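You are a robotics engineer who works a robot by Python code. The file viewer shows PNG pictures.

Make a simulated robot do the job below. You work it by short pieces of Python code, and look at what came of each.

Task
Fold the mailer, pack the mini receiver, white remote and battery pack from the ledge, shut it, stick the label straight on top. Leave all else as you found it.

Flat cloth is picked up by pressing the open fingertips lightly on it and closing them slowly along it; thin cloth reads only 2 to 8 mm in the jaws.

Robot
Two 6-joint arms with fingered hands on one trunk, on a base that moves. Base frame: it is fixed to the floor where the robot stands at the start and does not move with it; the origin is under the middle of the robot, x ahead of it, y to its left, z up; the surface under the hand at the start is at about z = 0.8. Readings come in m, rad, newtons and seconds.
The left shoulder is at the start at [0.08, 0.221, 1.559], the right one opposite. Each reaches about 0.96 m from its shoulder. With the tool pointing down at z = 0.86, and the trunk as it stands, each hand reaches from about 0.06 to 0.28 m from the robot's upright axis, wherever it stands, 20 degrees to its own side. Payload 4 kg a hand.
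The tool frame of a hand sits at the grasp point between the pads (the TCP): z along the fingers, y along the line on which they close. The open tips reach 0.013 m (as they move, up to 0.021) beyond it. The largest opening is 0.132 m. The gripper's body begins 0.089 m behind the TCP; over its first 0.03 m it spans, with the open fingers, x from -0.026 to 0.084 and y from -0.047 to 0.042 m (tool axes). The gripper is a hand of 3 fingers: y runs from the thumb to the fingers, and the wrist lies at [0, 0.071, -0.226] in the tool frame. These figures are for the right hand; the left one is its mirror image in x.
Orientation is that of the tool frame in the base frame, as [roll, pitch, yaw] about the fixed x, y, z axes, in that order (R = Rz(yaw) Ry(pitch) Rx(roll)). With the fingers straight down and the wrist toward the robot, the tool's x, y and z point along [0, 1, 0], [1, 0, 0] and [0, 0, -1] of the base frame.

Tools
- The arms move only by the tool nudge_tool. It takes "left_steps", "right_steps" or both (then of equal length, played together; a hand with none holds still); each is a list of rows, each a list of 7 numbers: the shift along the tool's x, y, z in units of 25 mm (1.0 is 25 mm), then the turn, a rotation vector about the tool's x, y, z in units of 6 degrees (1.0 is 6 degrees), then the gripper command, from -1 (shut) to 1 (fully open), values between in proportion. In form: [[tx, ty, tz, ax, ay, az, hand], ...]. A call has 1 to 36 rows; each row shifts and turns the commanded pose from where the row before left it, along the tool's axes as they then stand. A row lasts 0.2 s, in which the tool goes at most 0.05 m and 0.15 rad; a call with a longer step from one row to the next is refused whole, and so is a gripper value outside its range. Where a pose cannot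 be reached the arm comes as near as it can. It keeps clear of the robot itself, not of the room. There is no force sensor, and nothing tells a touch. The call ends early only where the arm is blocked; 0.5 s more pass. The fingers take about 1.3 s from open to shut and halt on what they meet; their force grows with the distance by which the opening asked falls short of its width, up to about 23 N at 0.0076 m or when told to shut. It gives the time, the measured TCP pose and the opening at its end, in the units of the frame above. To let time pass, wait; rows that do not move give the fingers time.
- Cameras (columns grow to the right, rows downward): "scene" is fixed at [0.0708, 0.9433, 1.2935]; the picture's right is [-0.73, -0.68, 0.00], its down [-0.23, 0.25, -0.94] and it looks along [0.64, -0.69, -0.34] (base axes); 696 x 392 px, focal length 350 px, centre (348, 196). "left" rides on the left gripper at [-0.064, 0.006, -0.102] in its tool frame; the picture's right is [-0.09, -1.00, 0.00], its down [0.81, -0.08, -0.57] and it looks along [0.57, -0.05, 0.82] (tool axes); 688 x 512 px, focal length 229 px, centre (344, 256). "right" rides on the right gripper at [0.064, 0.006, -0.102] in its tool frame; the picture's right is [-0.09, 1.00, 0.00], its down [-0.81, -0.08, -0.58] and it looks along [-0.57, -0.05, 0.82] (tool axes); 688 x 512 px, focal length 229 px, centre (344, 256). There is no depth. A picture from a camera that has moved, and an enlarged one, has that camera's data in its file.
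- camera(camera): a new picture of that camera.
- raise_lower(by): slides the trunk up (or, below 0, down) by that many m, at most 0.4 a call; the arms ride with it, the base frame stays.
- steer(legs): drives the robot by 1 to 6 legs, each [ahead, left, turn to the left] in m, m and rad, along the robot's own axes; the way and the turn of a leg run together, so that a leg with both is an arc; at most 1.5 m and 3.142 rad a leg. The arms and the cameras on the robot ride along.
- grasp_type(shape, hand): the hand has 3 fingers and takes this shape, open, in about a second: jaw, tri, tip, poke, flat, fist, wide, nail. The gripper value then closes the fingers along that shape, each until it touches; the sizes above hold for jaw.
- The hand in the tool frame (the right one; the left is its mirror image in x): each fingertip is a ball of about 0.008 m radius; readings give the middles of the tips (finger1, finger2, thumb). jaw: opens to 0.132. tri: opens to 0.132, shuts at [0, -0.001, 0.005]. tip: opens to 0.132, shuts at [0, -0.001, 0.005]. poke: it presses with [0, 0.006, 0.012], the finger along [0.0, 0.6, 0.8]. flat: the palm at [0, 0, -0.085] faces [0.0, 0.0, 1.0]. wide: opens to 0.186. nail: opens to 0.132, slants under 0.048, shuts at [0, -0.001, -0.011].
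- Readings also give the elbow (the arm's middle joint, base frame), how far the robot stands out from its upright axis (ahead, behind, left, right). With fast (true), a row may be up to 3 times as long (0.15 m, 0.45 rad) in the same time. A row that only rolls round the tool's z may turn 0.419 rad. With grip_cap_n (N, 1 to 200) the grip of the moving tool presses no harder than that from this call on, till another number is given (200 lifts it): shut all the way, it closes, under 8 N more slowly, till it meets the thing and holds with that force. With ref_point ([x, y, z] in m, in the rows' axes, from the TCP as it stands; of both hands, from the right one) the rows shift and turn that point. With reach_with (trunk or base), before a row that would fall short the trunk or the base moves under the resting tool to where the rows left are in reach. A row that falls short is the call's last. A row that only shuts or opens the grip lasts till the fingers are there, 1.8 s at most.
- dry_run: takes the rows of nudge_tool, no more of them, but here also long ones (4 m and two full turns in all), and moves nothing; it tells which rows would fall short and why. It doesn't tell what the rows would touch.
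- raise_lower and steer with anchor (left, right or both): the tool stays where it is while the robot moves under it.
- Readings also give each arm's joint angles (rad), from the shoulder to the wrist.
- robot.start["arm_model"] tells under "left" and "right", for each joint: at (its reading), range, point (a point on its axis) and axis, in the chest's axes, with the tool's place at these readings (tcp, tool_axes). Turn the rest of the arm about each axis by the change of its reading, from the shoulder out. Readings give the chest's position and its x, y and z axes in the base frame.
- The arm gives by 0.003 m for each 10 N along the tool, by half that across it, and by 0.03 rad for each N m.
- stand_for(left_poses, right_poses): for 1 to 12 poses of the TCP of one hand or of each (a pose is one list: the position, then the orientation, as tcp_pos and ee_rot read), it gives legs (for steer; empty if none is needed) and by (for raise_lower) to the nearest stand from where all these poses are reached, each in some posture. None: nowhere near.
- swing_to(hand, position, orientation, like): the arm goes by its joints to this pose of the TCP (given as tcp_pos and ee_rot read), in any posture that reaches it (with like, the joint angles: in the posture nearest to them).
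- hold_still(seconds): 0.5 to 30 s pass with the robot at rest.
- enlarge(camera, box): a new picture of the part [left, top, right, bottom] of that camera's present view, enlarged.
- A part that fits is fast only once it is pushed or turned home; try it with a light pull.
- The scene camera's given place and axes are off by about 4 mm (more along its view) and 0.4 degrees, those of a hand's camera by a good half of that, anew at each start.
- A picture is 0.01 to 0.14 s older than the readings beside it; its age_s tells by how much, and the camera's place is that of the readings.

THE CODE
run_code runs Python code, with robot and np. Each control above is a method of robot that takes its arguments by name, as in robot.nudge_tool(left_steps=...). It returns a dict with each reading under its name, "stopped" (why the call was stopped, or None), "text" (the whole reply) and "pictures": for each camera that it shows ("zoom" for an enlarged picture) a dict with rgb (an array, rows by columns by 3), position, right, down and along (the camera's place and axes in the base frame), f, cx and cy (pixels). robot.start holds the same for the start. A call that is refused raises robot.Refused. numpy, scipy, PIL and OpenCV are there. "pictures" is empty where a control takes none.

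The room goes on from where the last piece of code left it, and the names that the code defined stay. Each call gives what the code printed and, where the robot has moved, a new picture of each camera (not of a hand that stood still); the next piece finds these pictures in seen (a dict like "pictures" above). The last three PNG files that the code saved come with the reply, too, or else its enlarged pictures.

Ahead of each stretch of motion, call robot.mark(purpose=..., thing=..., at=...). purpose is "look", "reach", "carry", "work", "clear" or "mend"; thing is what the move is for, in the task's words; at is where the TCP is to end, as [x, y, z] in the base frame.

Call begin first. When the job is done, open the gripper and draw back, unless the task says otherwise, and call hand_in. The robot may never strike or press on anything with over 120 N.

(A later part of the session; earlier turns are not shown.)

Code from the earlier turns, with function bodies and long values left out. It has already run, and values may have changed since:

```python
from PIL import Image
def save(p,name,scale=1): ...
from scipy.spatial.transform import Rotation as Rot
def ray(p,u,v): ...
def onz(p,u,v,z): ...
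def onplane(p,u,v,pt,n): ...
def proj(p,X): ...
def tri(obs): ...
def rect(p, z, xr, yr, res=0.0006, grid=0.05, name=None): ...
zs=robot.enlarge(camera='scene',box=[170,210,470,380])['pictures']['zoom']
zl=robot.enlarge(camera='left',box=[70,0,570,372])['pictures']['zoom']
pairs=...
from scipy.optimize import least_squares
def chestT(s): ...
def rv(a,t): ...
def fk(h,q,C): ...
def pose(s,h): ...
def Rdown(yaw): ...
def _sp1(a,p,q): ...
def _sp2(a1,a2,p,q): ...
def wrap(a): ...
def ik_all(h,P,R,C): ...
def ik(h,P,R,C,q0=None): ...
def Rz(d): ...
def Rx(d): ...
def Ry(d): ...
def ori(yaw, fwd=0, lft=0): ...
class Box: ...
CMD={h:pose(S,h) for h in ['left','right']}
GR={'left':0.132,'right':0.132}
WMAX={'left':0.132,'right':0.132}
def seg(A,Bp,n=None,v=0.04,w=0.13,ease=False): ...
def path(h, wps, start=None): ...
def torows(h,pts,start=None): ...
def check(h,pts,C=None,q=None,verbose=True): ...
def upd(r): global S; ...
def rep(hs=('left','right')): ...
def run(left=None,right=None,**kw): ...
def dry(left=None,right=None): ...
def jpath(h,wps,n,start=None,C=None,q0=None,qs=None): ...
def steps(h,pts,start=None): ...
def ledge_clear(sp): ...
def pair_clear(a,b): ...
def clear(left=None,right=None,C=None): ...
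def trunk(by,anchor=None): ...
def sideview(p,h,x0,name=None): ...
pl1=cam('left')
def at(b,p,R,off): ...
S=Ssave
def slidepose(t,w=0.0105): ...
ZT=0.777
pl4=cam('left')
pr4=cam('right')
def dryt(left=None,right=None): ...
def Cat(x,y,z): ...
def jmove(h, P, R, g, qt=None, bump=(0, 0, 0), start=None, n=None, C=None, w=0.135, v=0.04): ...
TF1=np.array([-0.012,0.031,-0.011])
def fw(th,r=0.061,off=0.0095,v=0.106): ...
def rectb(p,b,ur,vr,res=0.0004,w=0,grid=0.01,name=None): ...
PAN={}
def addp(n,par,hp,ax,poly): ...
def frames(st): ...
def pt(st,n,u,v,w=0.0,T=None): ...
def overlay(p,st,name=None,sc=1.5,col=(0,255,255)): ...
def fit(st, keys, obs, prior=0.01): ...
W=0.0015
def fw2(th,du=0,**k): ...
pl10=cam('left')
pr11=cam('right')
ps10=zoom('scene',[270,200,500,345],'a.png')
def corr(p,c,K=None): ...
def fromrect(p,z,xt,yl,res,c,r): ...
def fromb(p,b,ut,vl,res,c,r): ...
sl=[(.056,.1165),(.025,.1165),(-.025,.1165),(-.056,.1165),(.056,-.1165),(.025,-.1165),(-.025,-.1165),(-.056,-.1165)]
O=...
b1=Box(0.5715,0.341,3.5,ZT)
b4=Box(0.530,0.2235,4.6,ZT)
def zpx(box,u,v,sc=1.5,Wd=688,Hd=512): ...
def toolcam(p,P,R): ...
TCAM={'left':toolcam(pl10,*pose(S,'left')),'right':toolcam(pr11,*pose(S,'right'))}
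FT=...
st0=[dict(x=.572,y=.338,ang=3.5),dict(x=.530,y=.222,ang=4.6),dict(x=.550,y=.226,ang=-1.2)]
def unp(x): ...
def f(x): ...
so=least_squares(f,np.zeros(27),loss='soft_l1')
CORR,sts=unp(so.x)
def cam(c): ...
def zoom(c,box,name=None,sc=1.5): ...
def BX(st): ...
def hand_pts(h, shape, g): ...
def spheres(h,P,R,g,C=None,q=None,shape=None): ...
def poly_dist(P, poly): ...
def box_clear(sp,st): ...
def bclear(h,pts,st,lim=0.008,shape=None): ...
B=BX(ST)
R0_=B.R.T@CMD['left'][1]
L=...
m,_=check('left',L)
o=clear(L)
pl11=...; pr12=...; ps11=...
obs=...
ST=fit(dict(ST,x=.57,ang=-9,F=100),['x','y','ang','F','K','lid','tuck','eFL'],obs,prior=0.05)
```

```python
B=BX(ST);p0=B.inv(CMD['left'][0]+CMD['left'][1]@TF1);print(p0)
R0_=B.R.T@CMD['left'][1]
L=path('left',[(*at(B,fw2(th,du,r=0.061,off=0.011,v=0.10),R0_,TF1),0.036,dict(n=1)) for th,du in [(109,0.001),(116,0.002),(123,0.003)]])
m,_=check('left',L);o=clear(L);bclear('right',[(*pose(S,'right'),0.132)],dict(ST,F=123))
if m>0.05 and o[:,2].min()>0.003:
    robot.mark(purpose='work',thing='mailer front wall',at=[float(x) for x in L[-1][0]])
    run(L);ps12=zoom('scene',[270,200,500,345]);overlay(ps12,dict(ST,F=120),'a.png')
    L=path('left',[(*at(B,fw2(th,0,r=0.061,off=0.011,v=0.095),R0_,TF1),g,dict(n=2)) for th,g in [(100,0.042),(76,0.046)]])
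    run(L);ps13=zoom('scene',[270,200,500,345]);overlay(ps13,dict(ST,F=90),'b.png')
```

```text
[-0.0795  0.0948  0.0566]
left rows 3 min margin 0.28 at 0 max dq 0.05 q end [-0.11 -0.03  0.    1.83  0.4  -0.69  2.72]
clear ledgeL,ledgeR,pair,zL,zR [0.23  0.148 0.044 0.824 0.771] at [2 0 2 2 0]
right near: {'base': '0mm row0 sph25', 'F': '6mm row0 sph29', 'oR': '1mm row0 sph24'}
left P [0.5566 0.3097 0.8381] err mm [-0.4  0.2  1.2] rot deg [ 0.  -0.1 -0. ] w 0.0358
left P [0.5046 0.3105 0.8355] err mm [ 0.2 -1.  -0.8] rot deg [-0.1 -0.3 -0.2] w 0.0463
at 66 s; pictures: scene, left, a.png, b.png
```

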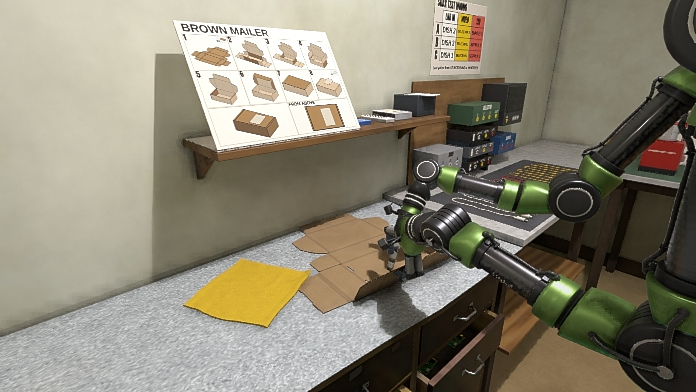

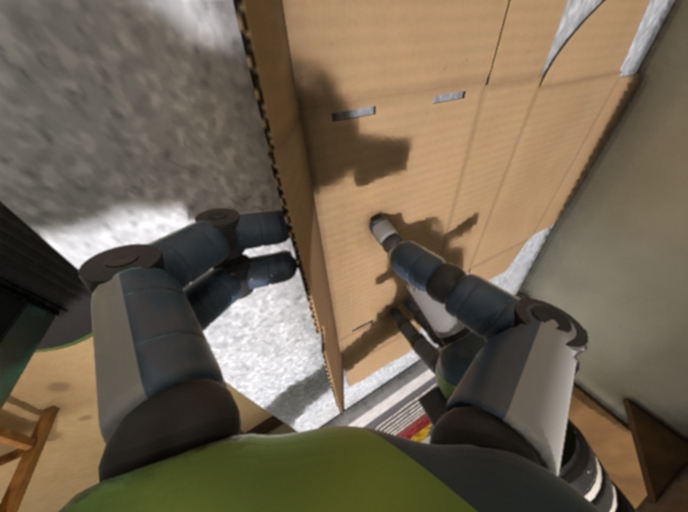

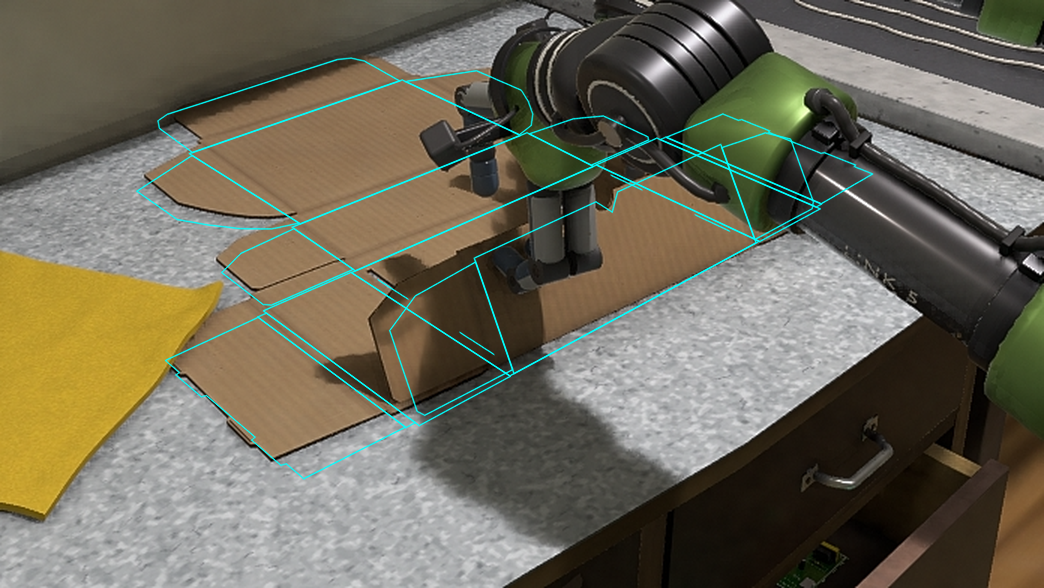

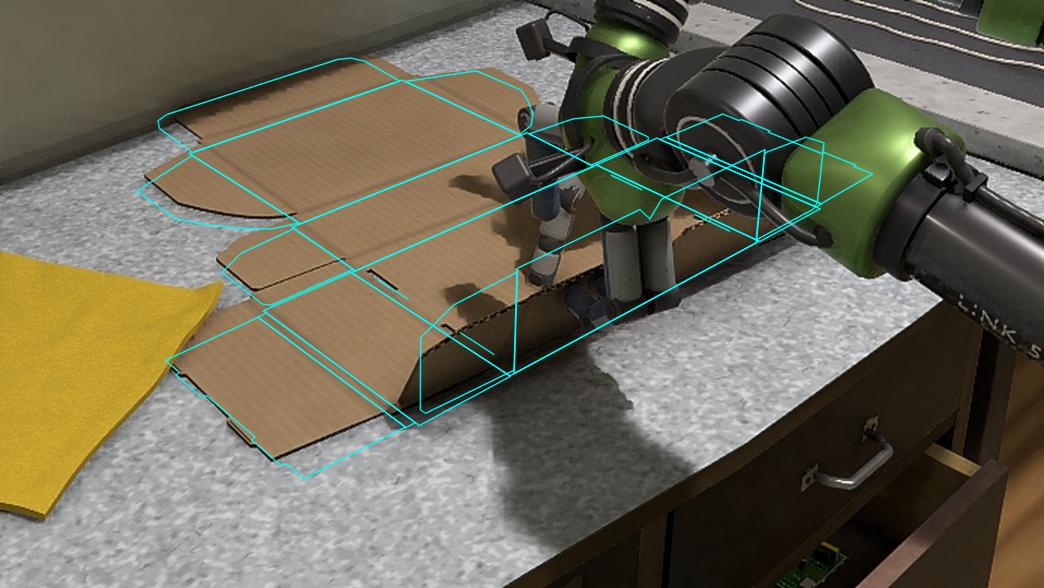

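```python
pl12=cam('left')
obs=[(ps13,1.5,'iL',(-.071,.274,W),(273,458)),(ps13,1.5,'eKL',(.1315,.192,W),(217,260)),(ps13,1.5,'base',(.056,.1165,W),(369,270)),(ps13,1.5,'base',(.025,.1165,W),(397,289)),(ps13,1.5,'dL',(.27,.1765,W),(145,176)),(ps13,1.5,'eFL',(-.1315,.192),(423,357)),(ps13,1.5,'dR',(.27,-.1765,W),(494,68)),
(pl12,1,'base',(.025,.1165,W),(434,100)),(pl12,1,'base',(.056,.1165,W),(464,94)),(pl12,1,'base',(-.025,.1165,W),(375,110)),(pl12,1,'base',(-.056,.1165,W),(333,118)),(pl12,1,'F',((-.1495,0.05),(-.1495,.1)),(287,222)),(pl12,1,'eFR',(-.1315,-.192),(341,413))]
ST=fit(dict(ST,F=70,K=0,lid=0,tuck=0),['x','y','ang','F','eFL'],obs,prior=0.05)
obs=[(ps12,1.5,'eFL',(-.1315,.192),(370,319)),(ps12,1.5,'eFL',(-.1435,.168),(396,285))]
fit(ST,['F'],obs)
bclear('left',[(*pose(S,'left'),0.046)],ST)
zoom('left',[200,150,400,330],'a.png');zoom('scene',[275,205,365,265],'b.png');zoom('scene',[385,240,445,290],'c.png')
```

```text
{'x': 0.5723, 'y': 0.2264, 'ang': -11.3, 'F': 62.6, 'eFL': 1.7} res mm [0.2 1.5 1.1 1.  1.  0.1 1.  0.7 0.9 0.7 0.8 0.8 4.1]
{'F': 118.6} res mm [0.5 0.7]
left near: {'F': '-3mm row0 sph7'}
at 66 s; pictures: a.png, b.png, c.png
```

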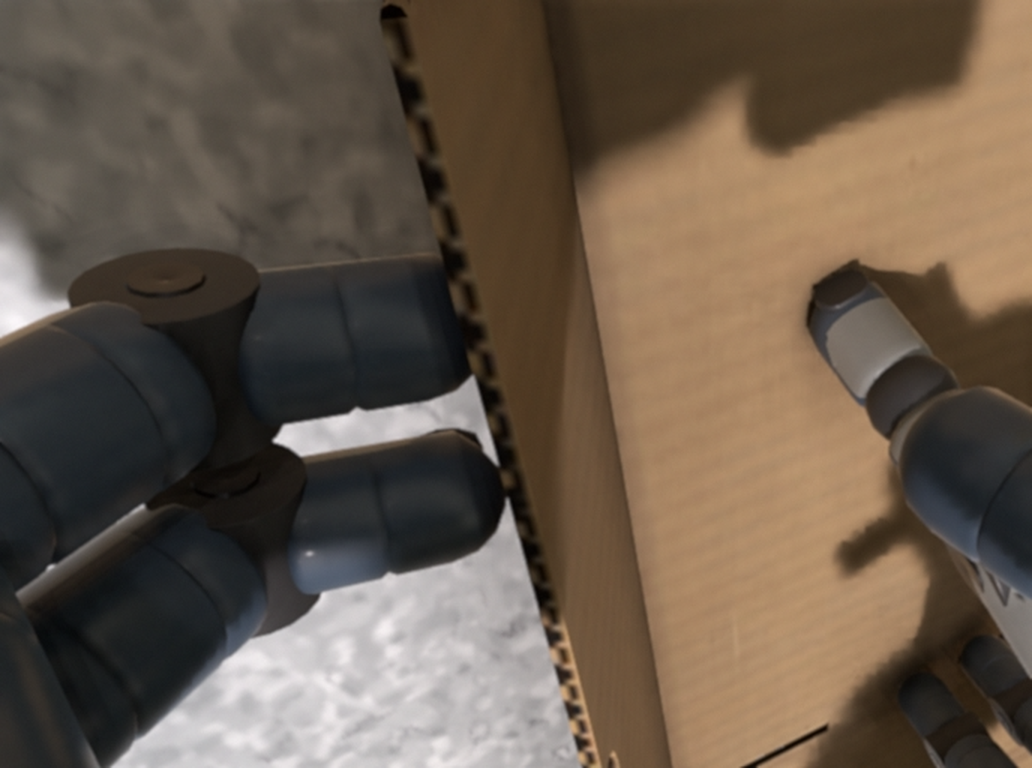

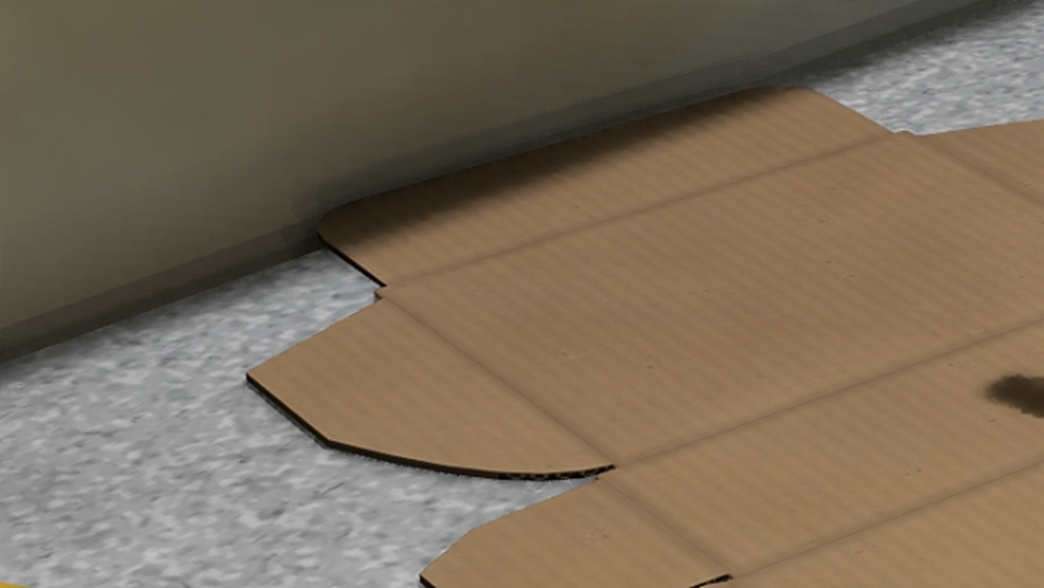

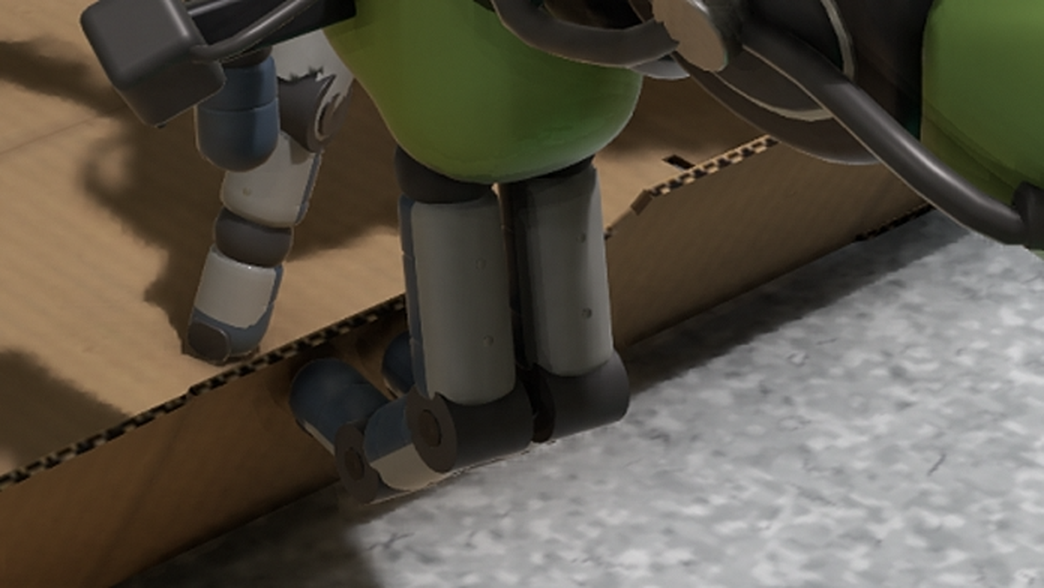

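```python
B=BX(ST);p0=B.inv(CMD['left'][0]+CMD['left'][1]@TF1);print(p0)
R0_=B.R.T@CMD['left'][1]
L=path('left',[(*at(B,fw2(44,0,r=0.061,off=0.012,v=0.095),R0_,TF1),0.046,dict(n=3))])
robot.mark(purpose='work',thing='mailer front wall',at=[float(x) for x in L[-1][0]])
run(L);ps14=zoom('scene',[270,200,500,345]);overlay(ps14,dict(ST,F=55),'b.png');zoom('left',[200,150,400,330],'a.png')
```

```text
[-0.1131  0.0879  0.055 ]
left P [0.4921 0.3197 0.8141] err mm [ 1.7 -1.8  0.6] rot deg [-0.1 -0.3 -0.2] w 0.0455
at 67 s; pictures: scene, left, b.png, a.png
```

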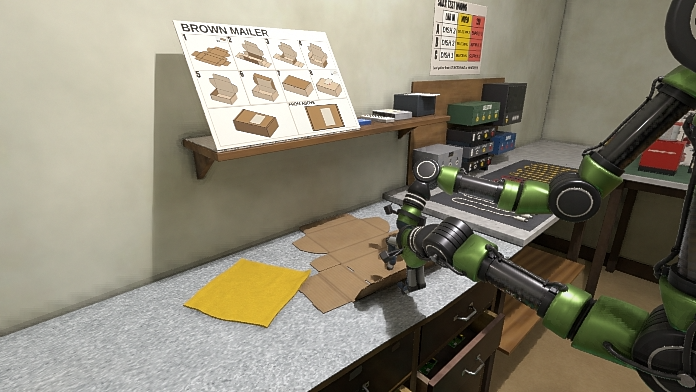

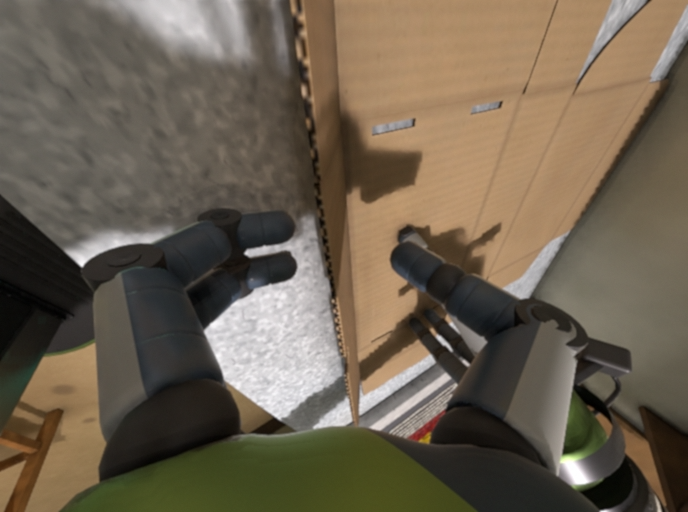

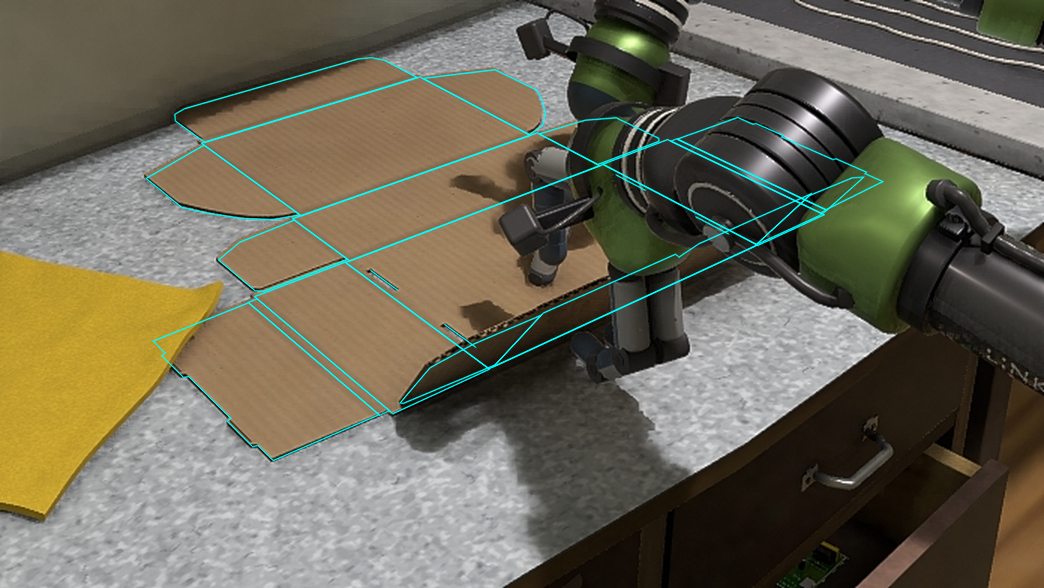

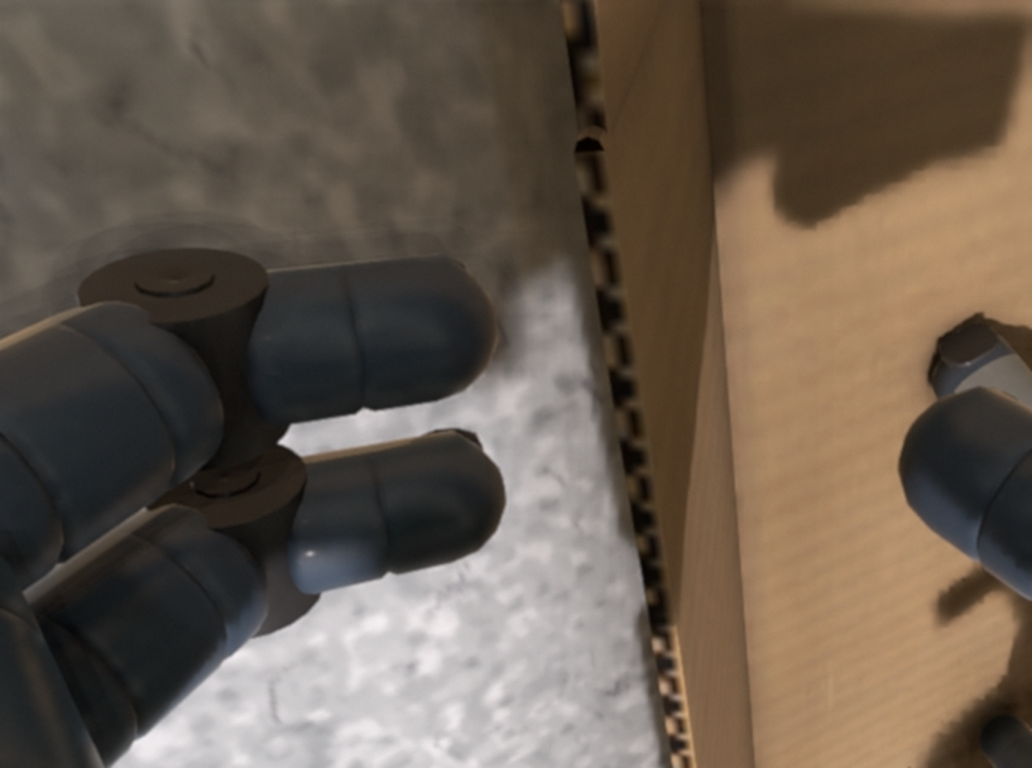

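```python
ths=[60,75,90,102,114,126,138,148,156,162]
L=path('left',[(*at(B,fw2(th,0.002,r=0.060,off=0.012,v=0.088),R0_,TF1),0.046,dict(n=1)) for th in ths[:5]])
L+=[L[-1]]
L+=path('left',[(*at(B,fw2(th,0.003,r=0.059,off=0.0125,v=0.088),R0_,TF1),0.046,dict(n=1)) for th in [118,122]+ths[5:]],start=L[-1])
P,R=CMD['right']
Rr=[(P,R,0.132)]*6+path('right',[(P+[0.008,-0.003,0.025],R,0.125,dict(n=1)),(P+[0.035,-0.10,0.05],Rz(-8)@R,0.08,dict(n=5))])
check('left',L);check('right',Rr);o=clear(L,Rr)
sts=[dict(ST,F=a) for a in ths[:5]+[114,118,122]+ths[5:]];bclear('right',Rr+[Rr[-1]],sts)
robot.mark(purpose='work',thing='mailer front wall',at=[float(x) for x in L[-1][0]])
run(L,Rr);ps15=zoom('scene',[270,200,500,345]);overlay(ps15,dict(ST,F=162),'a.png')
```

```text
left rows 13 min margin 0.25 at 3 max dq 0.07 q end [-0.14  0.07  0.    1.64  0.41 -0.59  2.7 ]
right rows 12 min margin 0.40 at 11 max dq 0.05 q end [-0.1   0.44  0.    1.37  0.66 -1.6   1.78]
clear ledgeL,ledgeR,pair,zL,zR [0.216 0.1   0.032 0.795 0.771] at [10 11  6 12  0]
right near: {'base': '-6mm row0 sph25', 'oR': '-2mm row0 sph24'}
left P [0.5864 0.2934 0.8209] err mm [-8.  -0.1 11. ] rot deg [0.6 0.9 1. ] w 0.0467
right P [0.5935 0.086  0.8364] err mm [ 1.5 -1.3  1.4] rot deg [ 0.2 -0.1 -0.2] w 0.0791
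at 72 s; pictures: scene, right, left, a.png
```

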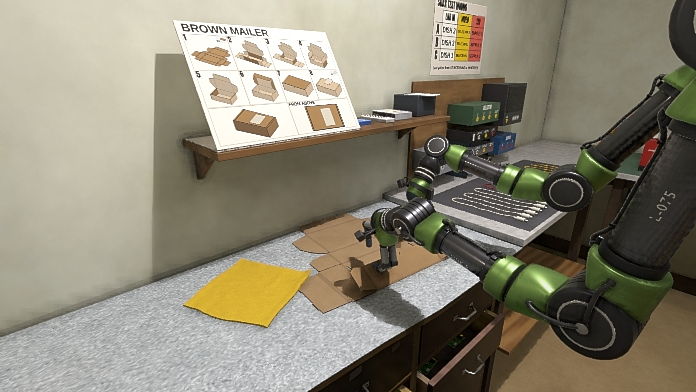

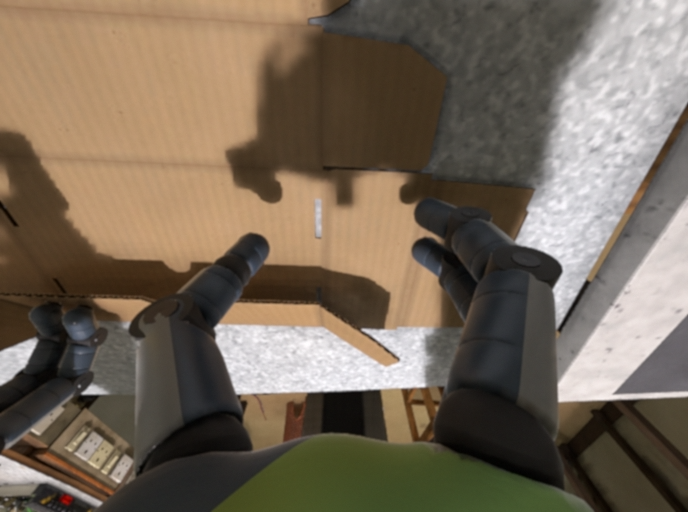

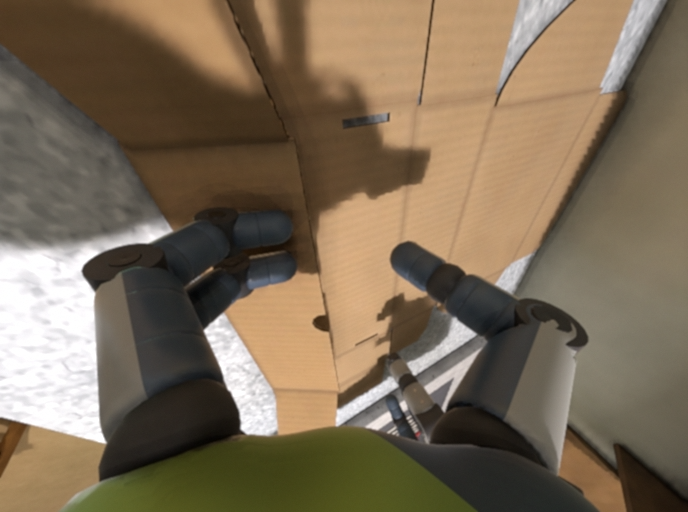

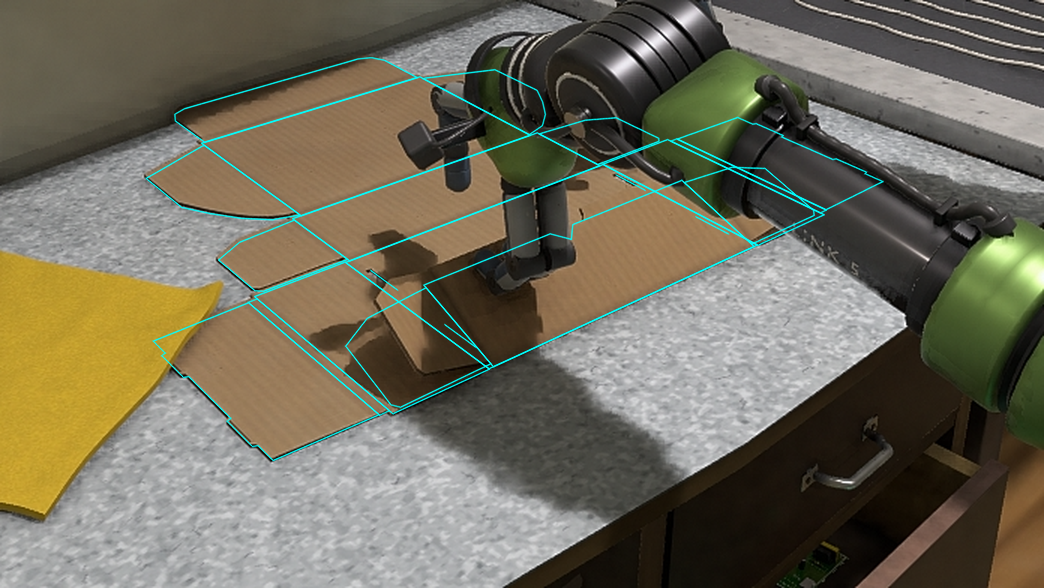

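```python
pl13=cam('left');pr13=cam('right')
L=path('left',[(*at(B,fw2(th,0.001,r=0.059,off=0.0125,v=0.088),R0_,TF1),0.046,dict(n=1)) for th in [150,135,118,100,84,70,62]])
robot.mark(purpose='work',thing='mailer front wall',at=[float(x) for x in L[-1][0]])
run(L);ps16=zoom('scene',[270,200,500,345]);overlay(ps16,dict(ST,F=80),'a.png')
obs=[(ps15,1.5,'eFL',(-.1315,.192),(377,302)),(ps15,1.5,'eFL',(-.079,.188),(427,373)),(ps15,1.5,'F',(-.1495,.1195),(421,273)),(pl13,1,'F',(-.139,0),(313,323)),(pr13,1,'F',(-.1495,-.1195),(320,302)),(pr13,1,'eFR',(-.079,-.188),(390,365))]
s=fit(dict(ST,F=148),['F','eFL','eFR'],obs)
```

```text
left P [0.5052 0.3124 0.8266] err mm [1.9 0.6 0.6] rot deg [ 0.1 -0.2 -0.2] w 0.046
{'F': 153.3, 'eFL': -27.0, 'eFR': -27.3} res mm [2.3 1.  4.5 1.7 1.2 4.4]
at 78 s; pictures: scene, left, a.png
```

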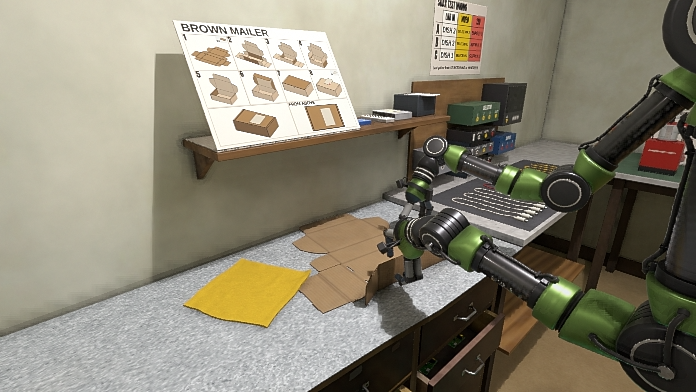

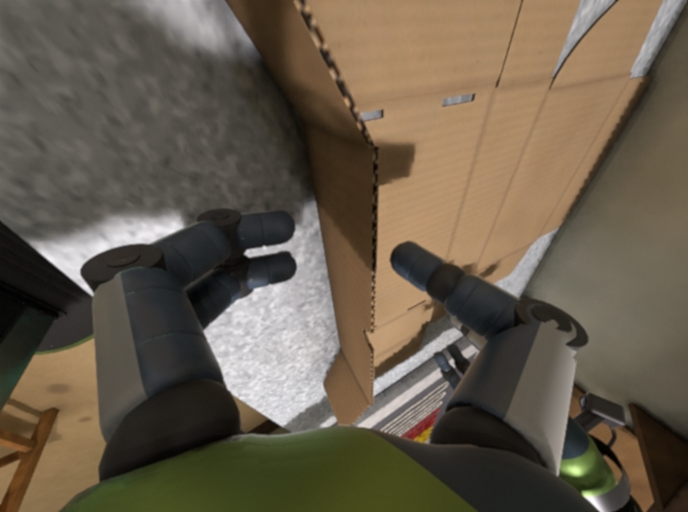

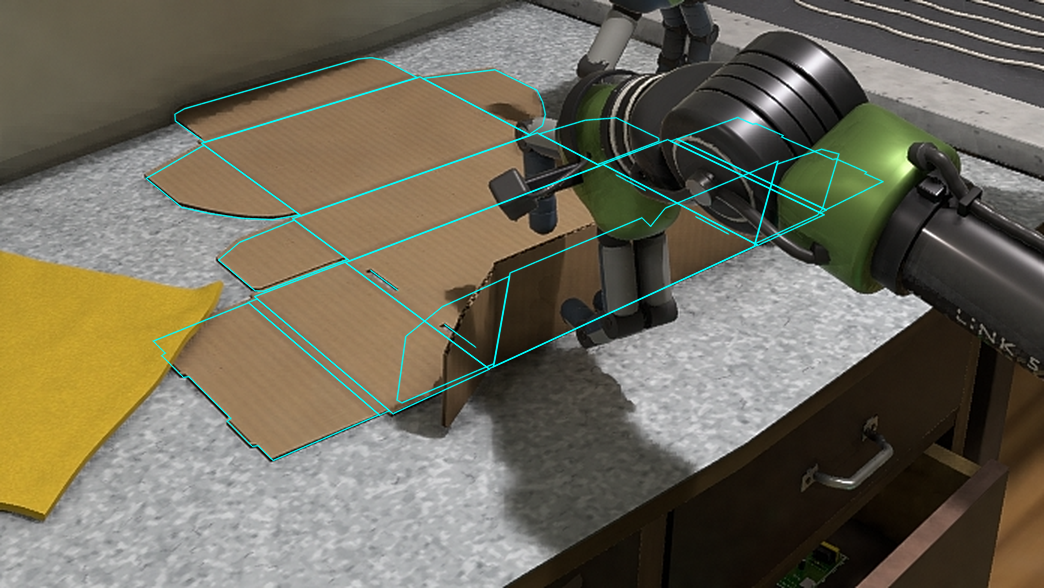

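```python
pl14=cam('left');pr14=cam('right')
za=zoom('scene',[345,255,405,315],'a.png');zr=zoom('right',[240,270,440,410],'b.png')
obs=[(ps16,1.5,'F',(-.1495,.1195),(495,262)),(pl14,1,'F',(-.1495,.1195),(375,146)),(pl14,1,'F',(-.139,0),(366,337)),(ps16,1.5,'eFL',(-.1315,.192),(448,350)),(ps16,1.5,'eFL',(-.081,.191),(447,425)),(pl14,1,'eFR',(-.081,-.191),(324,383))]
s=fit(dict(ST,F=89,eFL=-27,eFR=-27),['F','eFL','eFR'],obs);overlay(pr14,s,'c.png')
```

```text
{'F': 89.6, 'eFL': -27.8, 'eFR': -27.0} res mm [1.  1.4 4.8 1.8 1.7 0.5]
at 78 s; pictures: a.png, b.png, c.png
```

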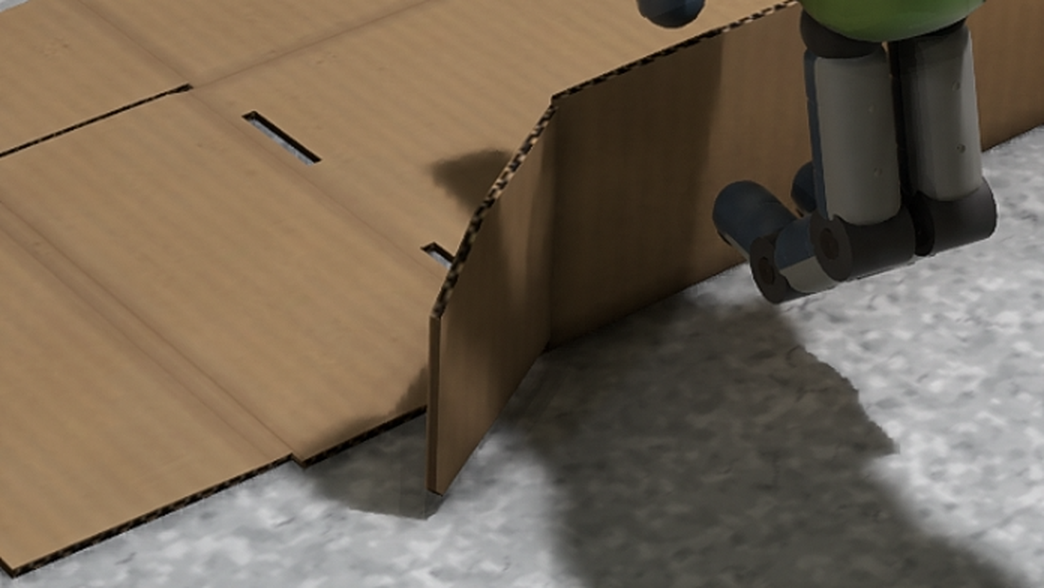

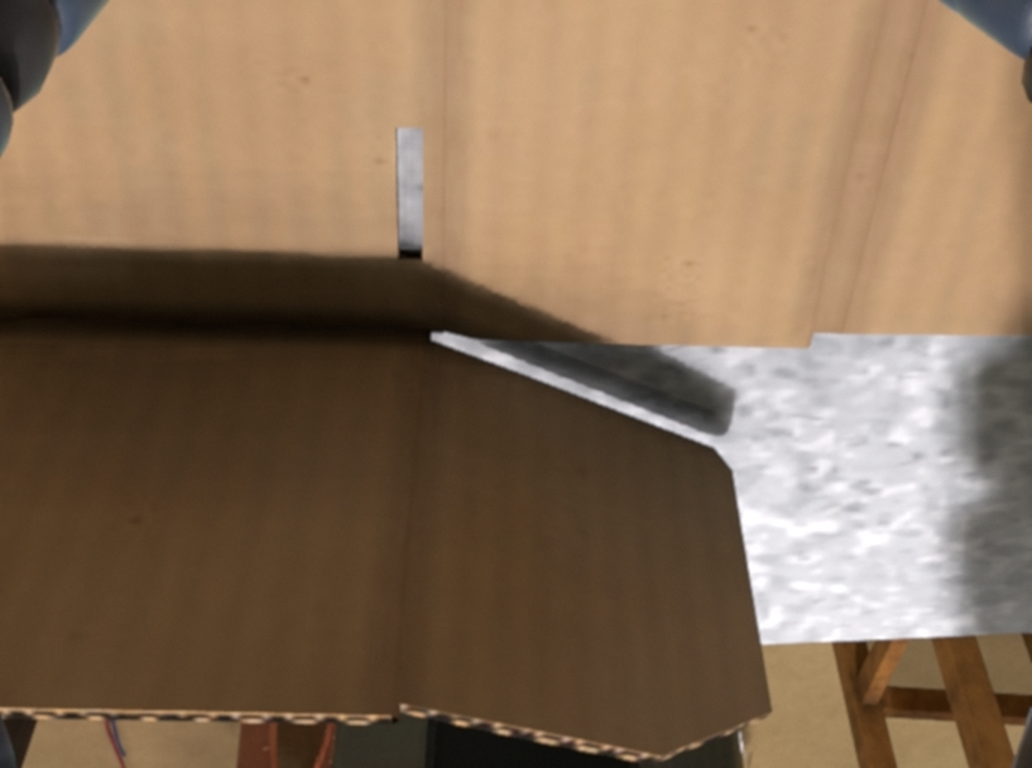

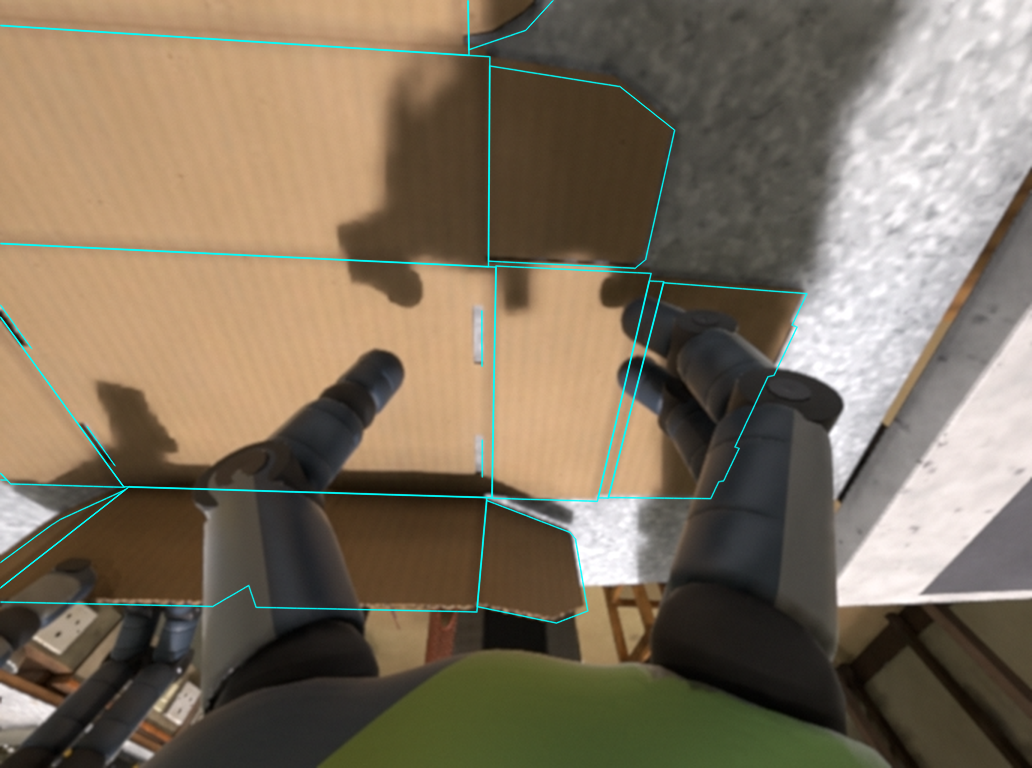

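```python
ST=s;C=chestT(S)
for dz in [0,-0.05]:
  C=chestT(S);C[2,3]+=dz
  for P in [(0.49,0.25,0.83),(0.49,0.20,0.83),(0.42,0.20,0.87),(0.42,0.20,0.80),(0.46,0.19,0.79)]:
    o=[]
    for tl in [0,12,25]:
        best=None
        for yaw in range(130,200,2):
            q,m=ik('left',np.array(P),Rz(yaw-180)@ori(180,tl),C)
            if m>0.06 and q[6]>0: best=yaw
        o.append(best)
    print(dz,P,'max yaw for tilt 0,12,25',o)
print(onz(cam('right'),557,330,0.774),onz(cam('right'),688,108,0.774))
Rr0=robot.start['pictures']['right'];print([tri([(corr(Rr0,'right'),*a),(cam('scene'),*b)]) for a,b in [((18,78),(527,238)),((85,165),(534,231))]])
```

```text
0 (0.49, 0.25, 0.83) max yaw for tilt 0,12,25 [150, 152, 154]
0 (0.49, 0.2, 0.83) max yaw for tilt 0,12,25 [144, 146, 148]
0 (0.42, 0.2, 0.87) max yaw for tilt 0,12,25 [140, 142, 144]
0 (0.42, 0.2, 0.8) max yaw for tilt 0,12,25 [140, 144, 146]
0 (0.46, 0.19, 0.79) max yaw for tilt 0,12,25 [142, 144, 148]
-0.05 (0.49, 0.25, 0.83) max yaw for tilt 0,12,25 [148, 150, 154]
-0.05 (0.49, 0.2, 0.83) max yaw for tilt 0,12,25 [142, 144, 148]
-0.05 (0.42, 0.2, 0.87) max yaw for tilt 0,12,25 [138, 140, 144]
-0.05 (0.42, 0.2, 0.8) max yaw for tilt 0,12,25 [140, 142, 144]
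-0.05 (0.46, 0.19, 0.79) max yaw for tilt 0,12,25 [142, 144, 146]
[ 0.4375 -0.1145  0.774 ] [ 0.6308 -0.1348  0.774 ]
[(array([ 0.3304, -0.117 ,  0.8029]), [0.00481268420153824, 0.004812684201537995]), (array([ 0.3314, -0.1888,  0.7999]), [0.005018777511032349, 0.0050187775110323895])]
at 78 s; pictures: none, as the robot has not moved
```

```python
robot.mark(purpose='reach',thing='mailer back wall',at=[float(x) for x in CMD['right'][0]])
r=robot.steer(legs=[[0.0,-0.125,0]],anchor='both');upd(r);print(r['stopped'],S['robot x, y, heading'],S['chest position']);rep()
upd(robot.grasp_type(shape='wide',hand='right'));WMAX['right']=0.186;GR['right']=0.186;print(S['right_fingertips'],S['right_gripper_width'])
for h in CMD: CMD[h]=(pose(S,h)[0],CMD[h][1])
p=cam('right');Image.fromarray(np.hstack([sideview(p,'right',0),sideview(p,'right',0.009)])).save('a.png');zoom('scene',[385,160,465,250],'b.png',2)
```

```text
None [-0.0385, 0.0661, -0.0] [-0.0375, 0.0673, 1.3391]
left P [0.5043 0.3119 0.8266] err mm [1.  0.1 0.6] rot deg [ 0.1 -0.2 -0.2] w 0.046
right P [0.5958 0.0863 0.834 ] err mm [ 3.8 -1.  -1. ] rot deg [ 0.1  0.2 -0.2] w 0.0791
[[0.0116, 0.1008, -0.0117], [-0.0122, 0.1025, -0.0115], [0.0, -0.1017, -0.0128]] 0.1854
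at 82 s; pictures: scene, right, a.png, b.png
```

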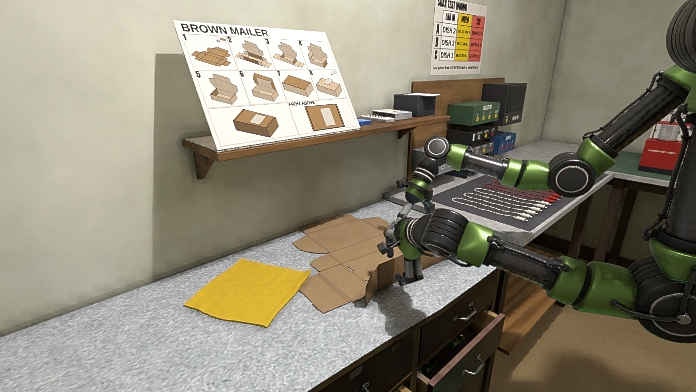

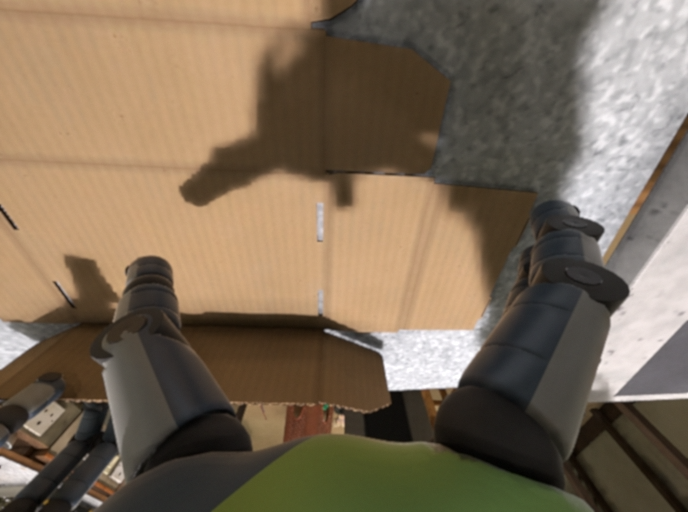

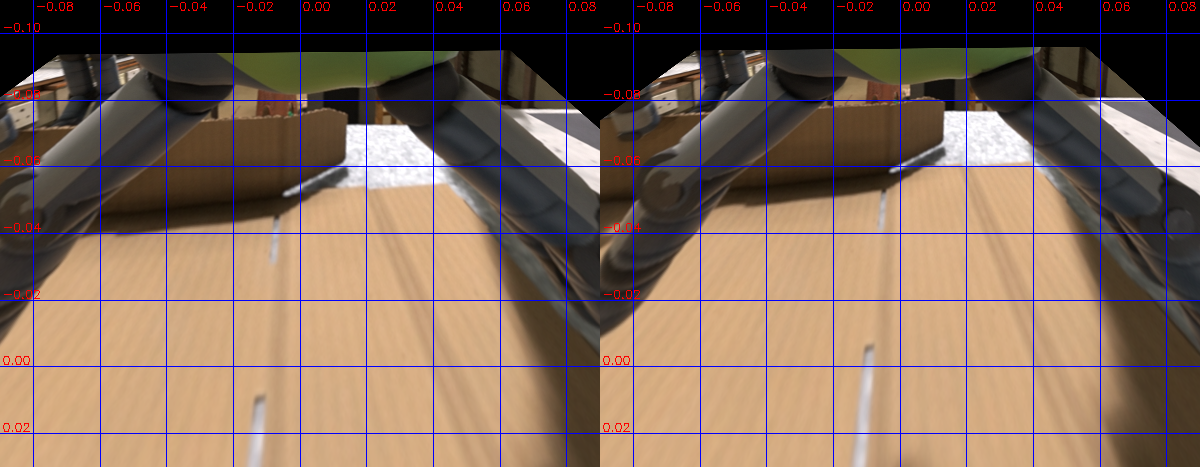

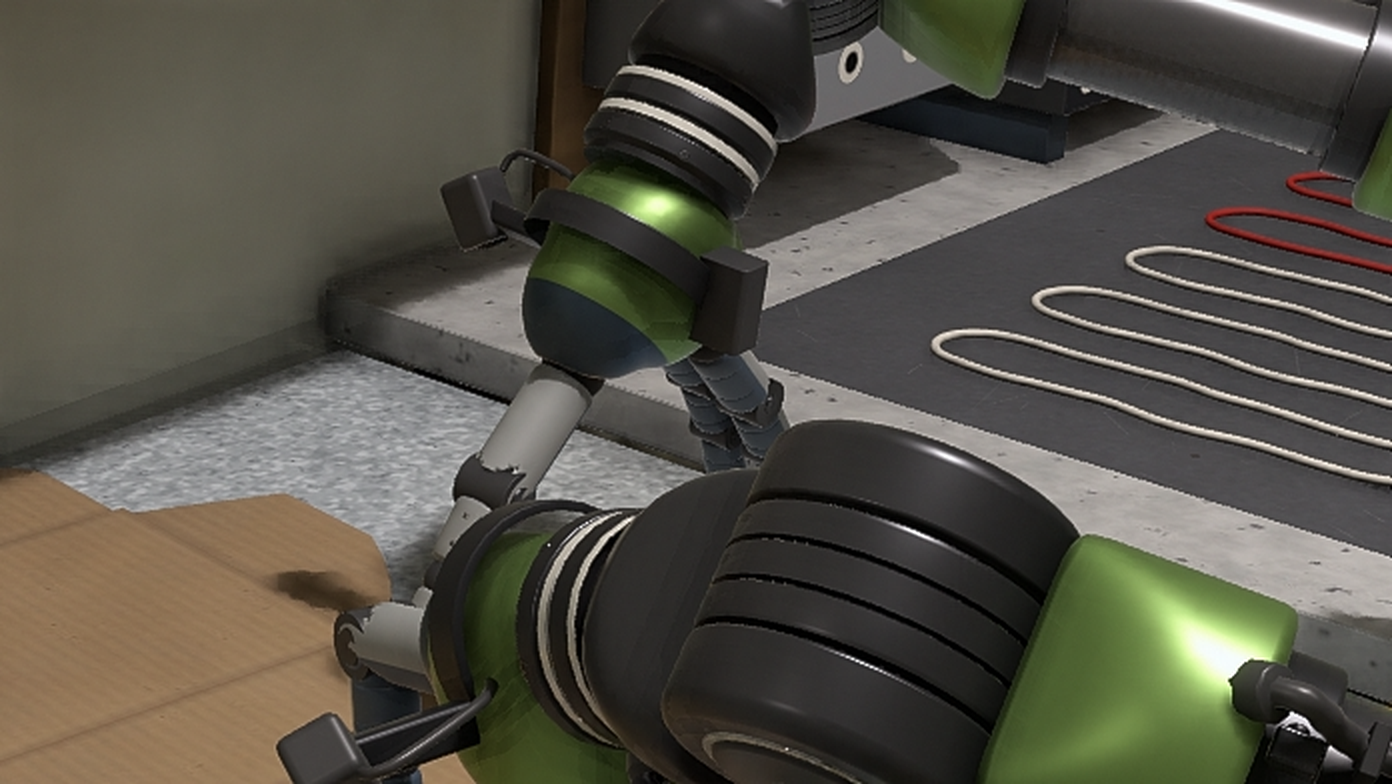

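```python
def hand_pts(h,shape,g):
    t=g/2+0.0085;L=[(0,0.071,-0.226,0.052),(0,0.035,-0.183,0.04),(0,0.014,-0.122,0.033),(0,-0.014,-0.122,0.033),(0.068,0.006,-0.114,0.021),(0.045,0.005,-0.135,0.012),(-0.034,0.005,-0.135,0.014)]
    nail=shape=='nail' and g<0.052
    tz=-0.011 if nail else float(np.interp(g,[0,0.132,0.186],[0.005,0.005,-0.012]))
    for x,s in ((0.012,1),(-0.012,1),(0,-1)):
        sl=np.radians((66 if s>0 else 45) if nail else np.interp(g,[0,0.08,0.132,0.186],[30,27,-15,-37]))
        tip=np.array([t,tz]);d=np.array([-np.sin(sl),np.cos(sl)]);dip=tip-0.0195*d;base=np.array([0.028,-0.092]);l1,l2=(0.056,0.033) if s>0 else (0.060,0.030)
        e=dip-base;D=min(np.linalg.norm(e),l1+l2-1e-4);e=e/np.linalg.norm(e);a=(l1*l1-l2*l2+D*D)/(2*D);pip=base+a*e+np.sqrt(max(l1*l1-a*a,0))*np.array([e[1],-e[0]])
        nl=tip+0.008*d+0.007*np.array([d[1],-d[0]])
        for p_,r in [(tip,.008),((tip+dip)/2,.008),(dip,.0095),((dip+pip)/2,.0095),(pip,.0115),(pip*.67+base*.33,.0105),(pip*.33+base*.67,.0105),(base,.013),(nl,.0015)]: L.append((x,s*p_[0],p_[1],r))
    A=np.array(L);A[:,0]*=(1 if h=='right' else -1);return A
TW=np.array([0,-0.1017,-0.0128]);DW=np.array([0,-0.68,0.733]);DW/=np.linalg.norm(DW);NW=np.array([0,DW[2],-DW[1]])
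def rodR(head,pitch,roll):
    # thumb points along heading (deg from +u), pitched down; roll 0: idle fingers hang below, +90: to the rod's right (seen from behind)
    hd,p,r=np.radians([head,pitch,roll]);d=np.array([np.cos(hd)*np.cos(p),np.sin(hd)*np.cos(p),-np.sin(p)]);rt=np.array([np.sin(hd),-np.cos(hd),0]);dn=np.cross(d,rt);dn*=-np.sign(dn[2]) if abs(dn[2])>1e-6 else 1
    n=np.cos(r)*dn+np.sin(r)*rt
    return np.c_[d,n,np.cross(d,n)]@np.c_[DW,NW,np.cross(DW,NW)].T
def table_clear(h,pts,shape=None):
    o=[]
    for p in pts:
        sp=spheres(h,*p,shape=shape);top=np.where(sp[:,1]-sp[:,3]*0.6<-0.113-0.09*(sp[:,0]-0.43),0.808,0.774);on=sp[:,0]+sp[:,3]>0.345+0.075*sp[:,1]
        d=np.where(on,sp[:,2]-sp[:,3]-top,9);o.append((d.min(),d.argmin()))
    i=int(np.argmin([a for a,b in o]));print(h,'table clear %.0fmm row%d sph%d'%(o[i][0]*1000,i,o[i][1]))
B=BX(ST)
# left: pinch
Rp=Rz(-6)@ori(180,6);VP=-0.03
Pp,Rpw=B.pose((-0.0765+0.002,VP,0.034),Rp)
L1=path('left',[(*B.pose((-0.080,0.045,0.044),Rz(-8)@ori(180,18)),0.046,dict(n=3)),(Pp,Rpw,0.04,dict(n=4))]);check('left',L1);bclear('left',L1,ST)
B2=Box(0.485,0.205,-17.3,ZT)
def tiltpose(b,al,p,R):
    # blank pitched by al about its far edge
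    M=Ry(al);piv=np.array([0.365,0,-0.003]);return b.pose(piv+M@(np.array(p)-piv),M@R)
rel=(-0.0745,VP,0.034);Rrel=ori(180,6)
L2=path('left',[(*Box(0.51,0.215,-17.3,ZT).pose(rel+np.array([0,0,0.004]),Rrel),0,dict(n=5)),(*tiltpose(B2,9.5,rel,Rrel),0,dict(n=6))],start=(Pp,Rpw,0));check('left',L2)
Rin=rodR(90,27,90)
Pr,Rrw=at(B2,(0.168,-0.205,0.013),Rin,TW)
R1=jmove('right',Pr,Rrw,0.186,bump=(0,-0.02,0.03));check('right',R1);table_clear('right',R1);bclear('right',R1,ST);print(steps('right',R1))
R2=path('right',[(*at(B2,(0.168,-0.10,0.011),Rin,TW),0.186)],start=R1[-1]);check('right',R2);table_clear('right',R2)
clear(L1+L2,R1);print(dryt(L1+L2),dryt(None,R1+R2))
```

```text
left rows 7 min margin 0.05 at 6 max dq 0.12 q end [-0.13 -0.02  0.    1.89  0.14 -1.08  2.96]
left near: {}
left rows 11 min margin -0.08 at 10 max dq 0.71 q end [-0.23 -0.04  0.    2.17  0.04 -1.49  3.08]
right rows 13 min margin 0.43 at 12 max dq 0.18 q end [ 0.24  0.27  0.    1.2   1.11 -1.42 -0.07]
right table clear 8mm row12 sph25
right near: {'iR': '5mm row12 sph25'}
(np.float64(0.029579124005621894), np.float64(0.1294579002020717))
right rows 3 min margin 0.35 at 2 max dq 1.97 q end [ 0.03  0.32  0.    1.11  1.12 -1.22 -0.  ]
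right table clear 6mm row2 sph25
clear ledgeL,ledgeR,pair,zL,zR [0.253 0.094 0.112 0.808 0.782] at [ 6  1  0  6 12]
left hand would fall short: row 15, 17 (row 15: joint 6 at its end (1 is at the shoulder); short by 0.013 m and 0.035 rad; no clear posture reaches the last pose from here; it does with the base 0.071 m ahead and 0.071 to the left; it does with the tool turned by [-0.227, -0.122, 0.017] rad about the base axes; with reach_with the robot looks for a place from which the rows are in reach) every row is in reach
at 82 s; pictures: scene
```

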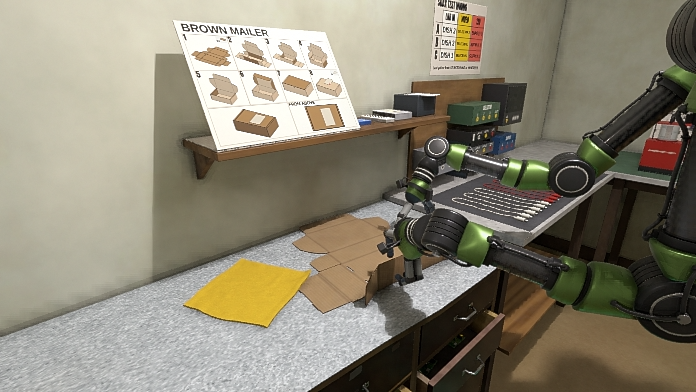

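```python
for lf in [-15,-25,-35]:
  for a2 in [-11.3,-16]:
    Rrel=Rx(lf)@ori(180,8);B2=Box(0.485,0.205,a2,ZT);C=chestT(S)
    print(lf,a2,['%.2f'%ik('left',*ps,C)[1] for ps in [B.pose(rel,Rrel),tiltpose(B2,9.5,rel,Rrel),B2.pose(rel,Rrel),B2.pose((-0.075,-0.04,0.005),Rx(lf)@ori(180,25))]],ik('left',*tiltpose(B2,9.5,rel,Rrel),C)[0].round(2))
```

```text
-15 -11.3 ['-0.01', '-0.05', '-0.09', '-0.04'] [-0.1  -0.06  0.    2.16  0.24 -1.43 -3.06]
-15 -16 ['-0.01', '-0.13', '0.04', '0.26'] [-0.07 -0.05  0.    2.15  0.31 -1.46  3.13]
-25 -11.3 ['0.03', '-0.04', '-0.01', '0.20'] [ 0.01 -0.07  0.    2.13  0.42 -1.41 -3.04]
-25 -16 ['0.03', '-0.13', '0.10', '0.38'] [ 0.03 -0.05  0.    2.11  0.48 -1.46 -3.13]
-35 -11.3 ['0.07', '-0.04', '0.06', '0.33'] [ 0.1  -0.07  0.    2.08  0.6  -1.4  -3.04]
-35 -16 ['0.07', '-0.11', '0.14', '0.43'] [ 0.13 -0.05  0.    2.05  0.65 -1.45 -3.12]
at 82 s; pictures: none, as the robot has not moved
```

```python
C=chestT(S)
for vp in [0.03,0.06]:
 for lf in [-10,-25]:
  for tl in [10,18]:
    a2=-14;Rrel=Rx(lf)@ori(180,tl);B2=Box(0.485,0.205,a2,ZT);rel=(-0.0745,vp,0.034)
    print(vp,lf,tl,['%.2f'%ik('left',*ps,C)[1] for ps in [B.pose(rel,Rz(-3)@Rrel),(tiltpose(B2,9.5,rel,Rrel)[0],B2.R@Rrel),B2.pose(rel,Rrel)]])
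```

```text
0.03 -10 10 ['0.21', '0.07', '0.18']
0.03 -10 18 ['0.29', '0.13', '0.27']
0.03 -25 10 ['0.23', '0.07', '0.23']
0.03 -25 18 ['0.31', '0.13', '0.32']
0.06 -10 10 ['0.28', '0.14', '0.27']
0.06 -10 18 ['0.37', '0.22', '0.38']
0.06 -25 10 ['0.29', '0.12', '0.29']
0.06 -25 18 ['0.36', '0.19', '0.39']
at 82 s; pictures: none, as the robot has not moved
```

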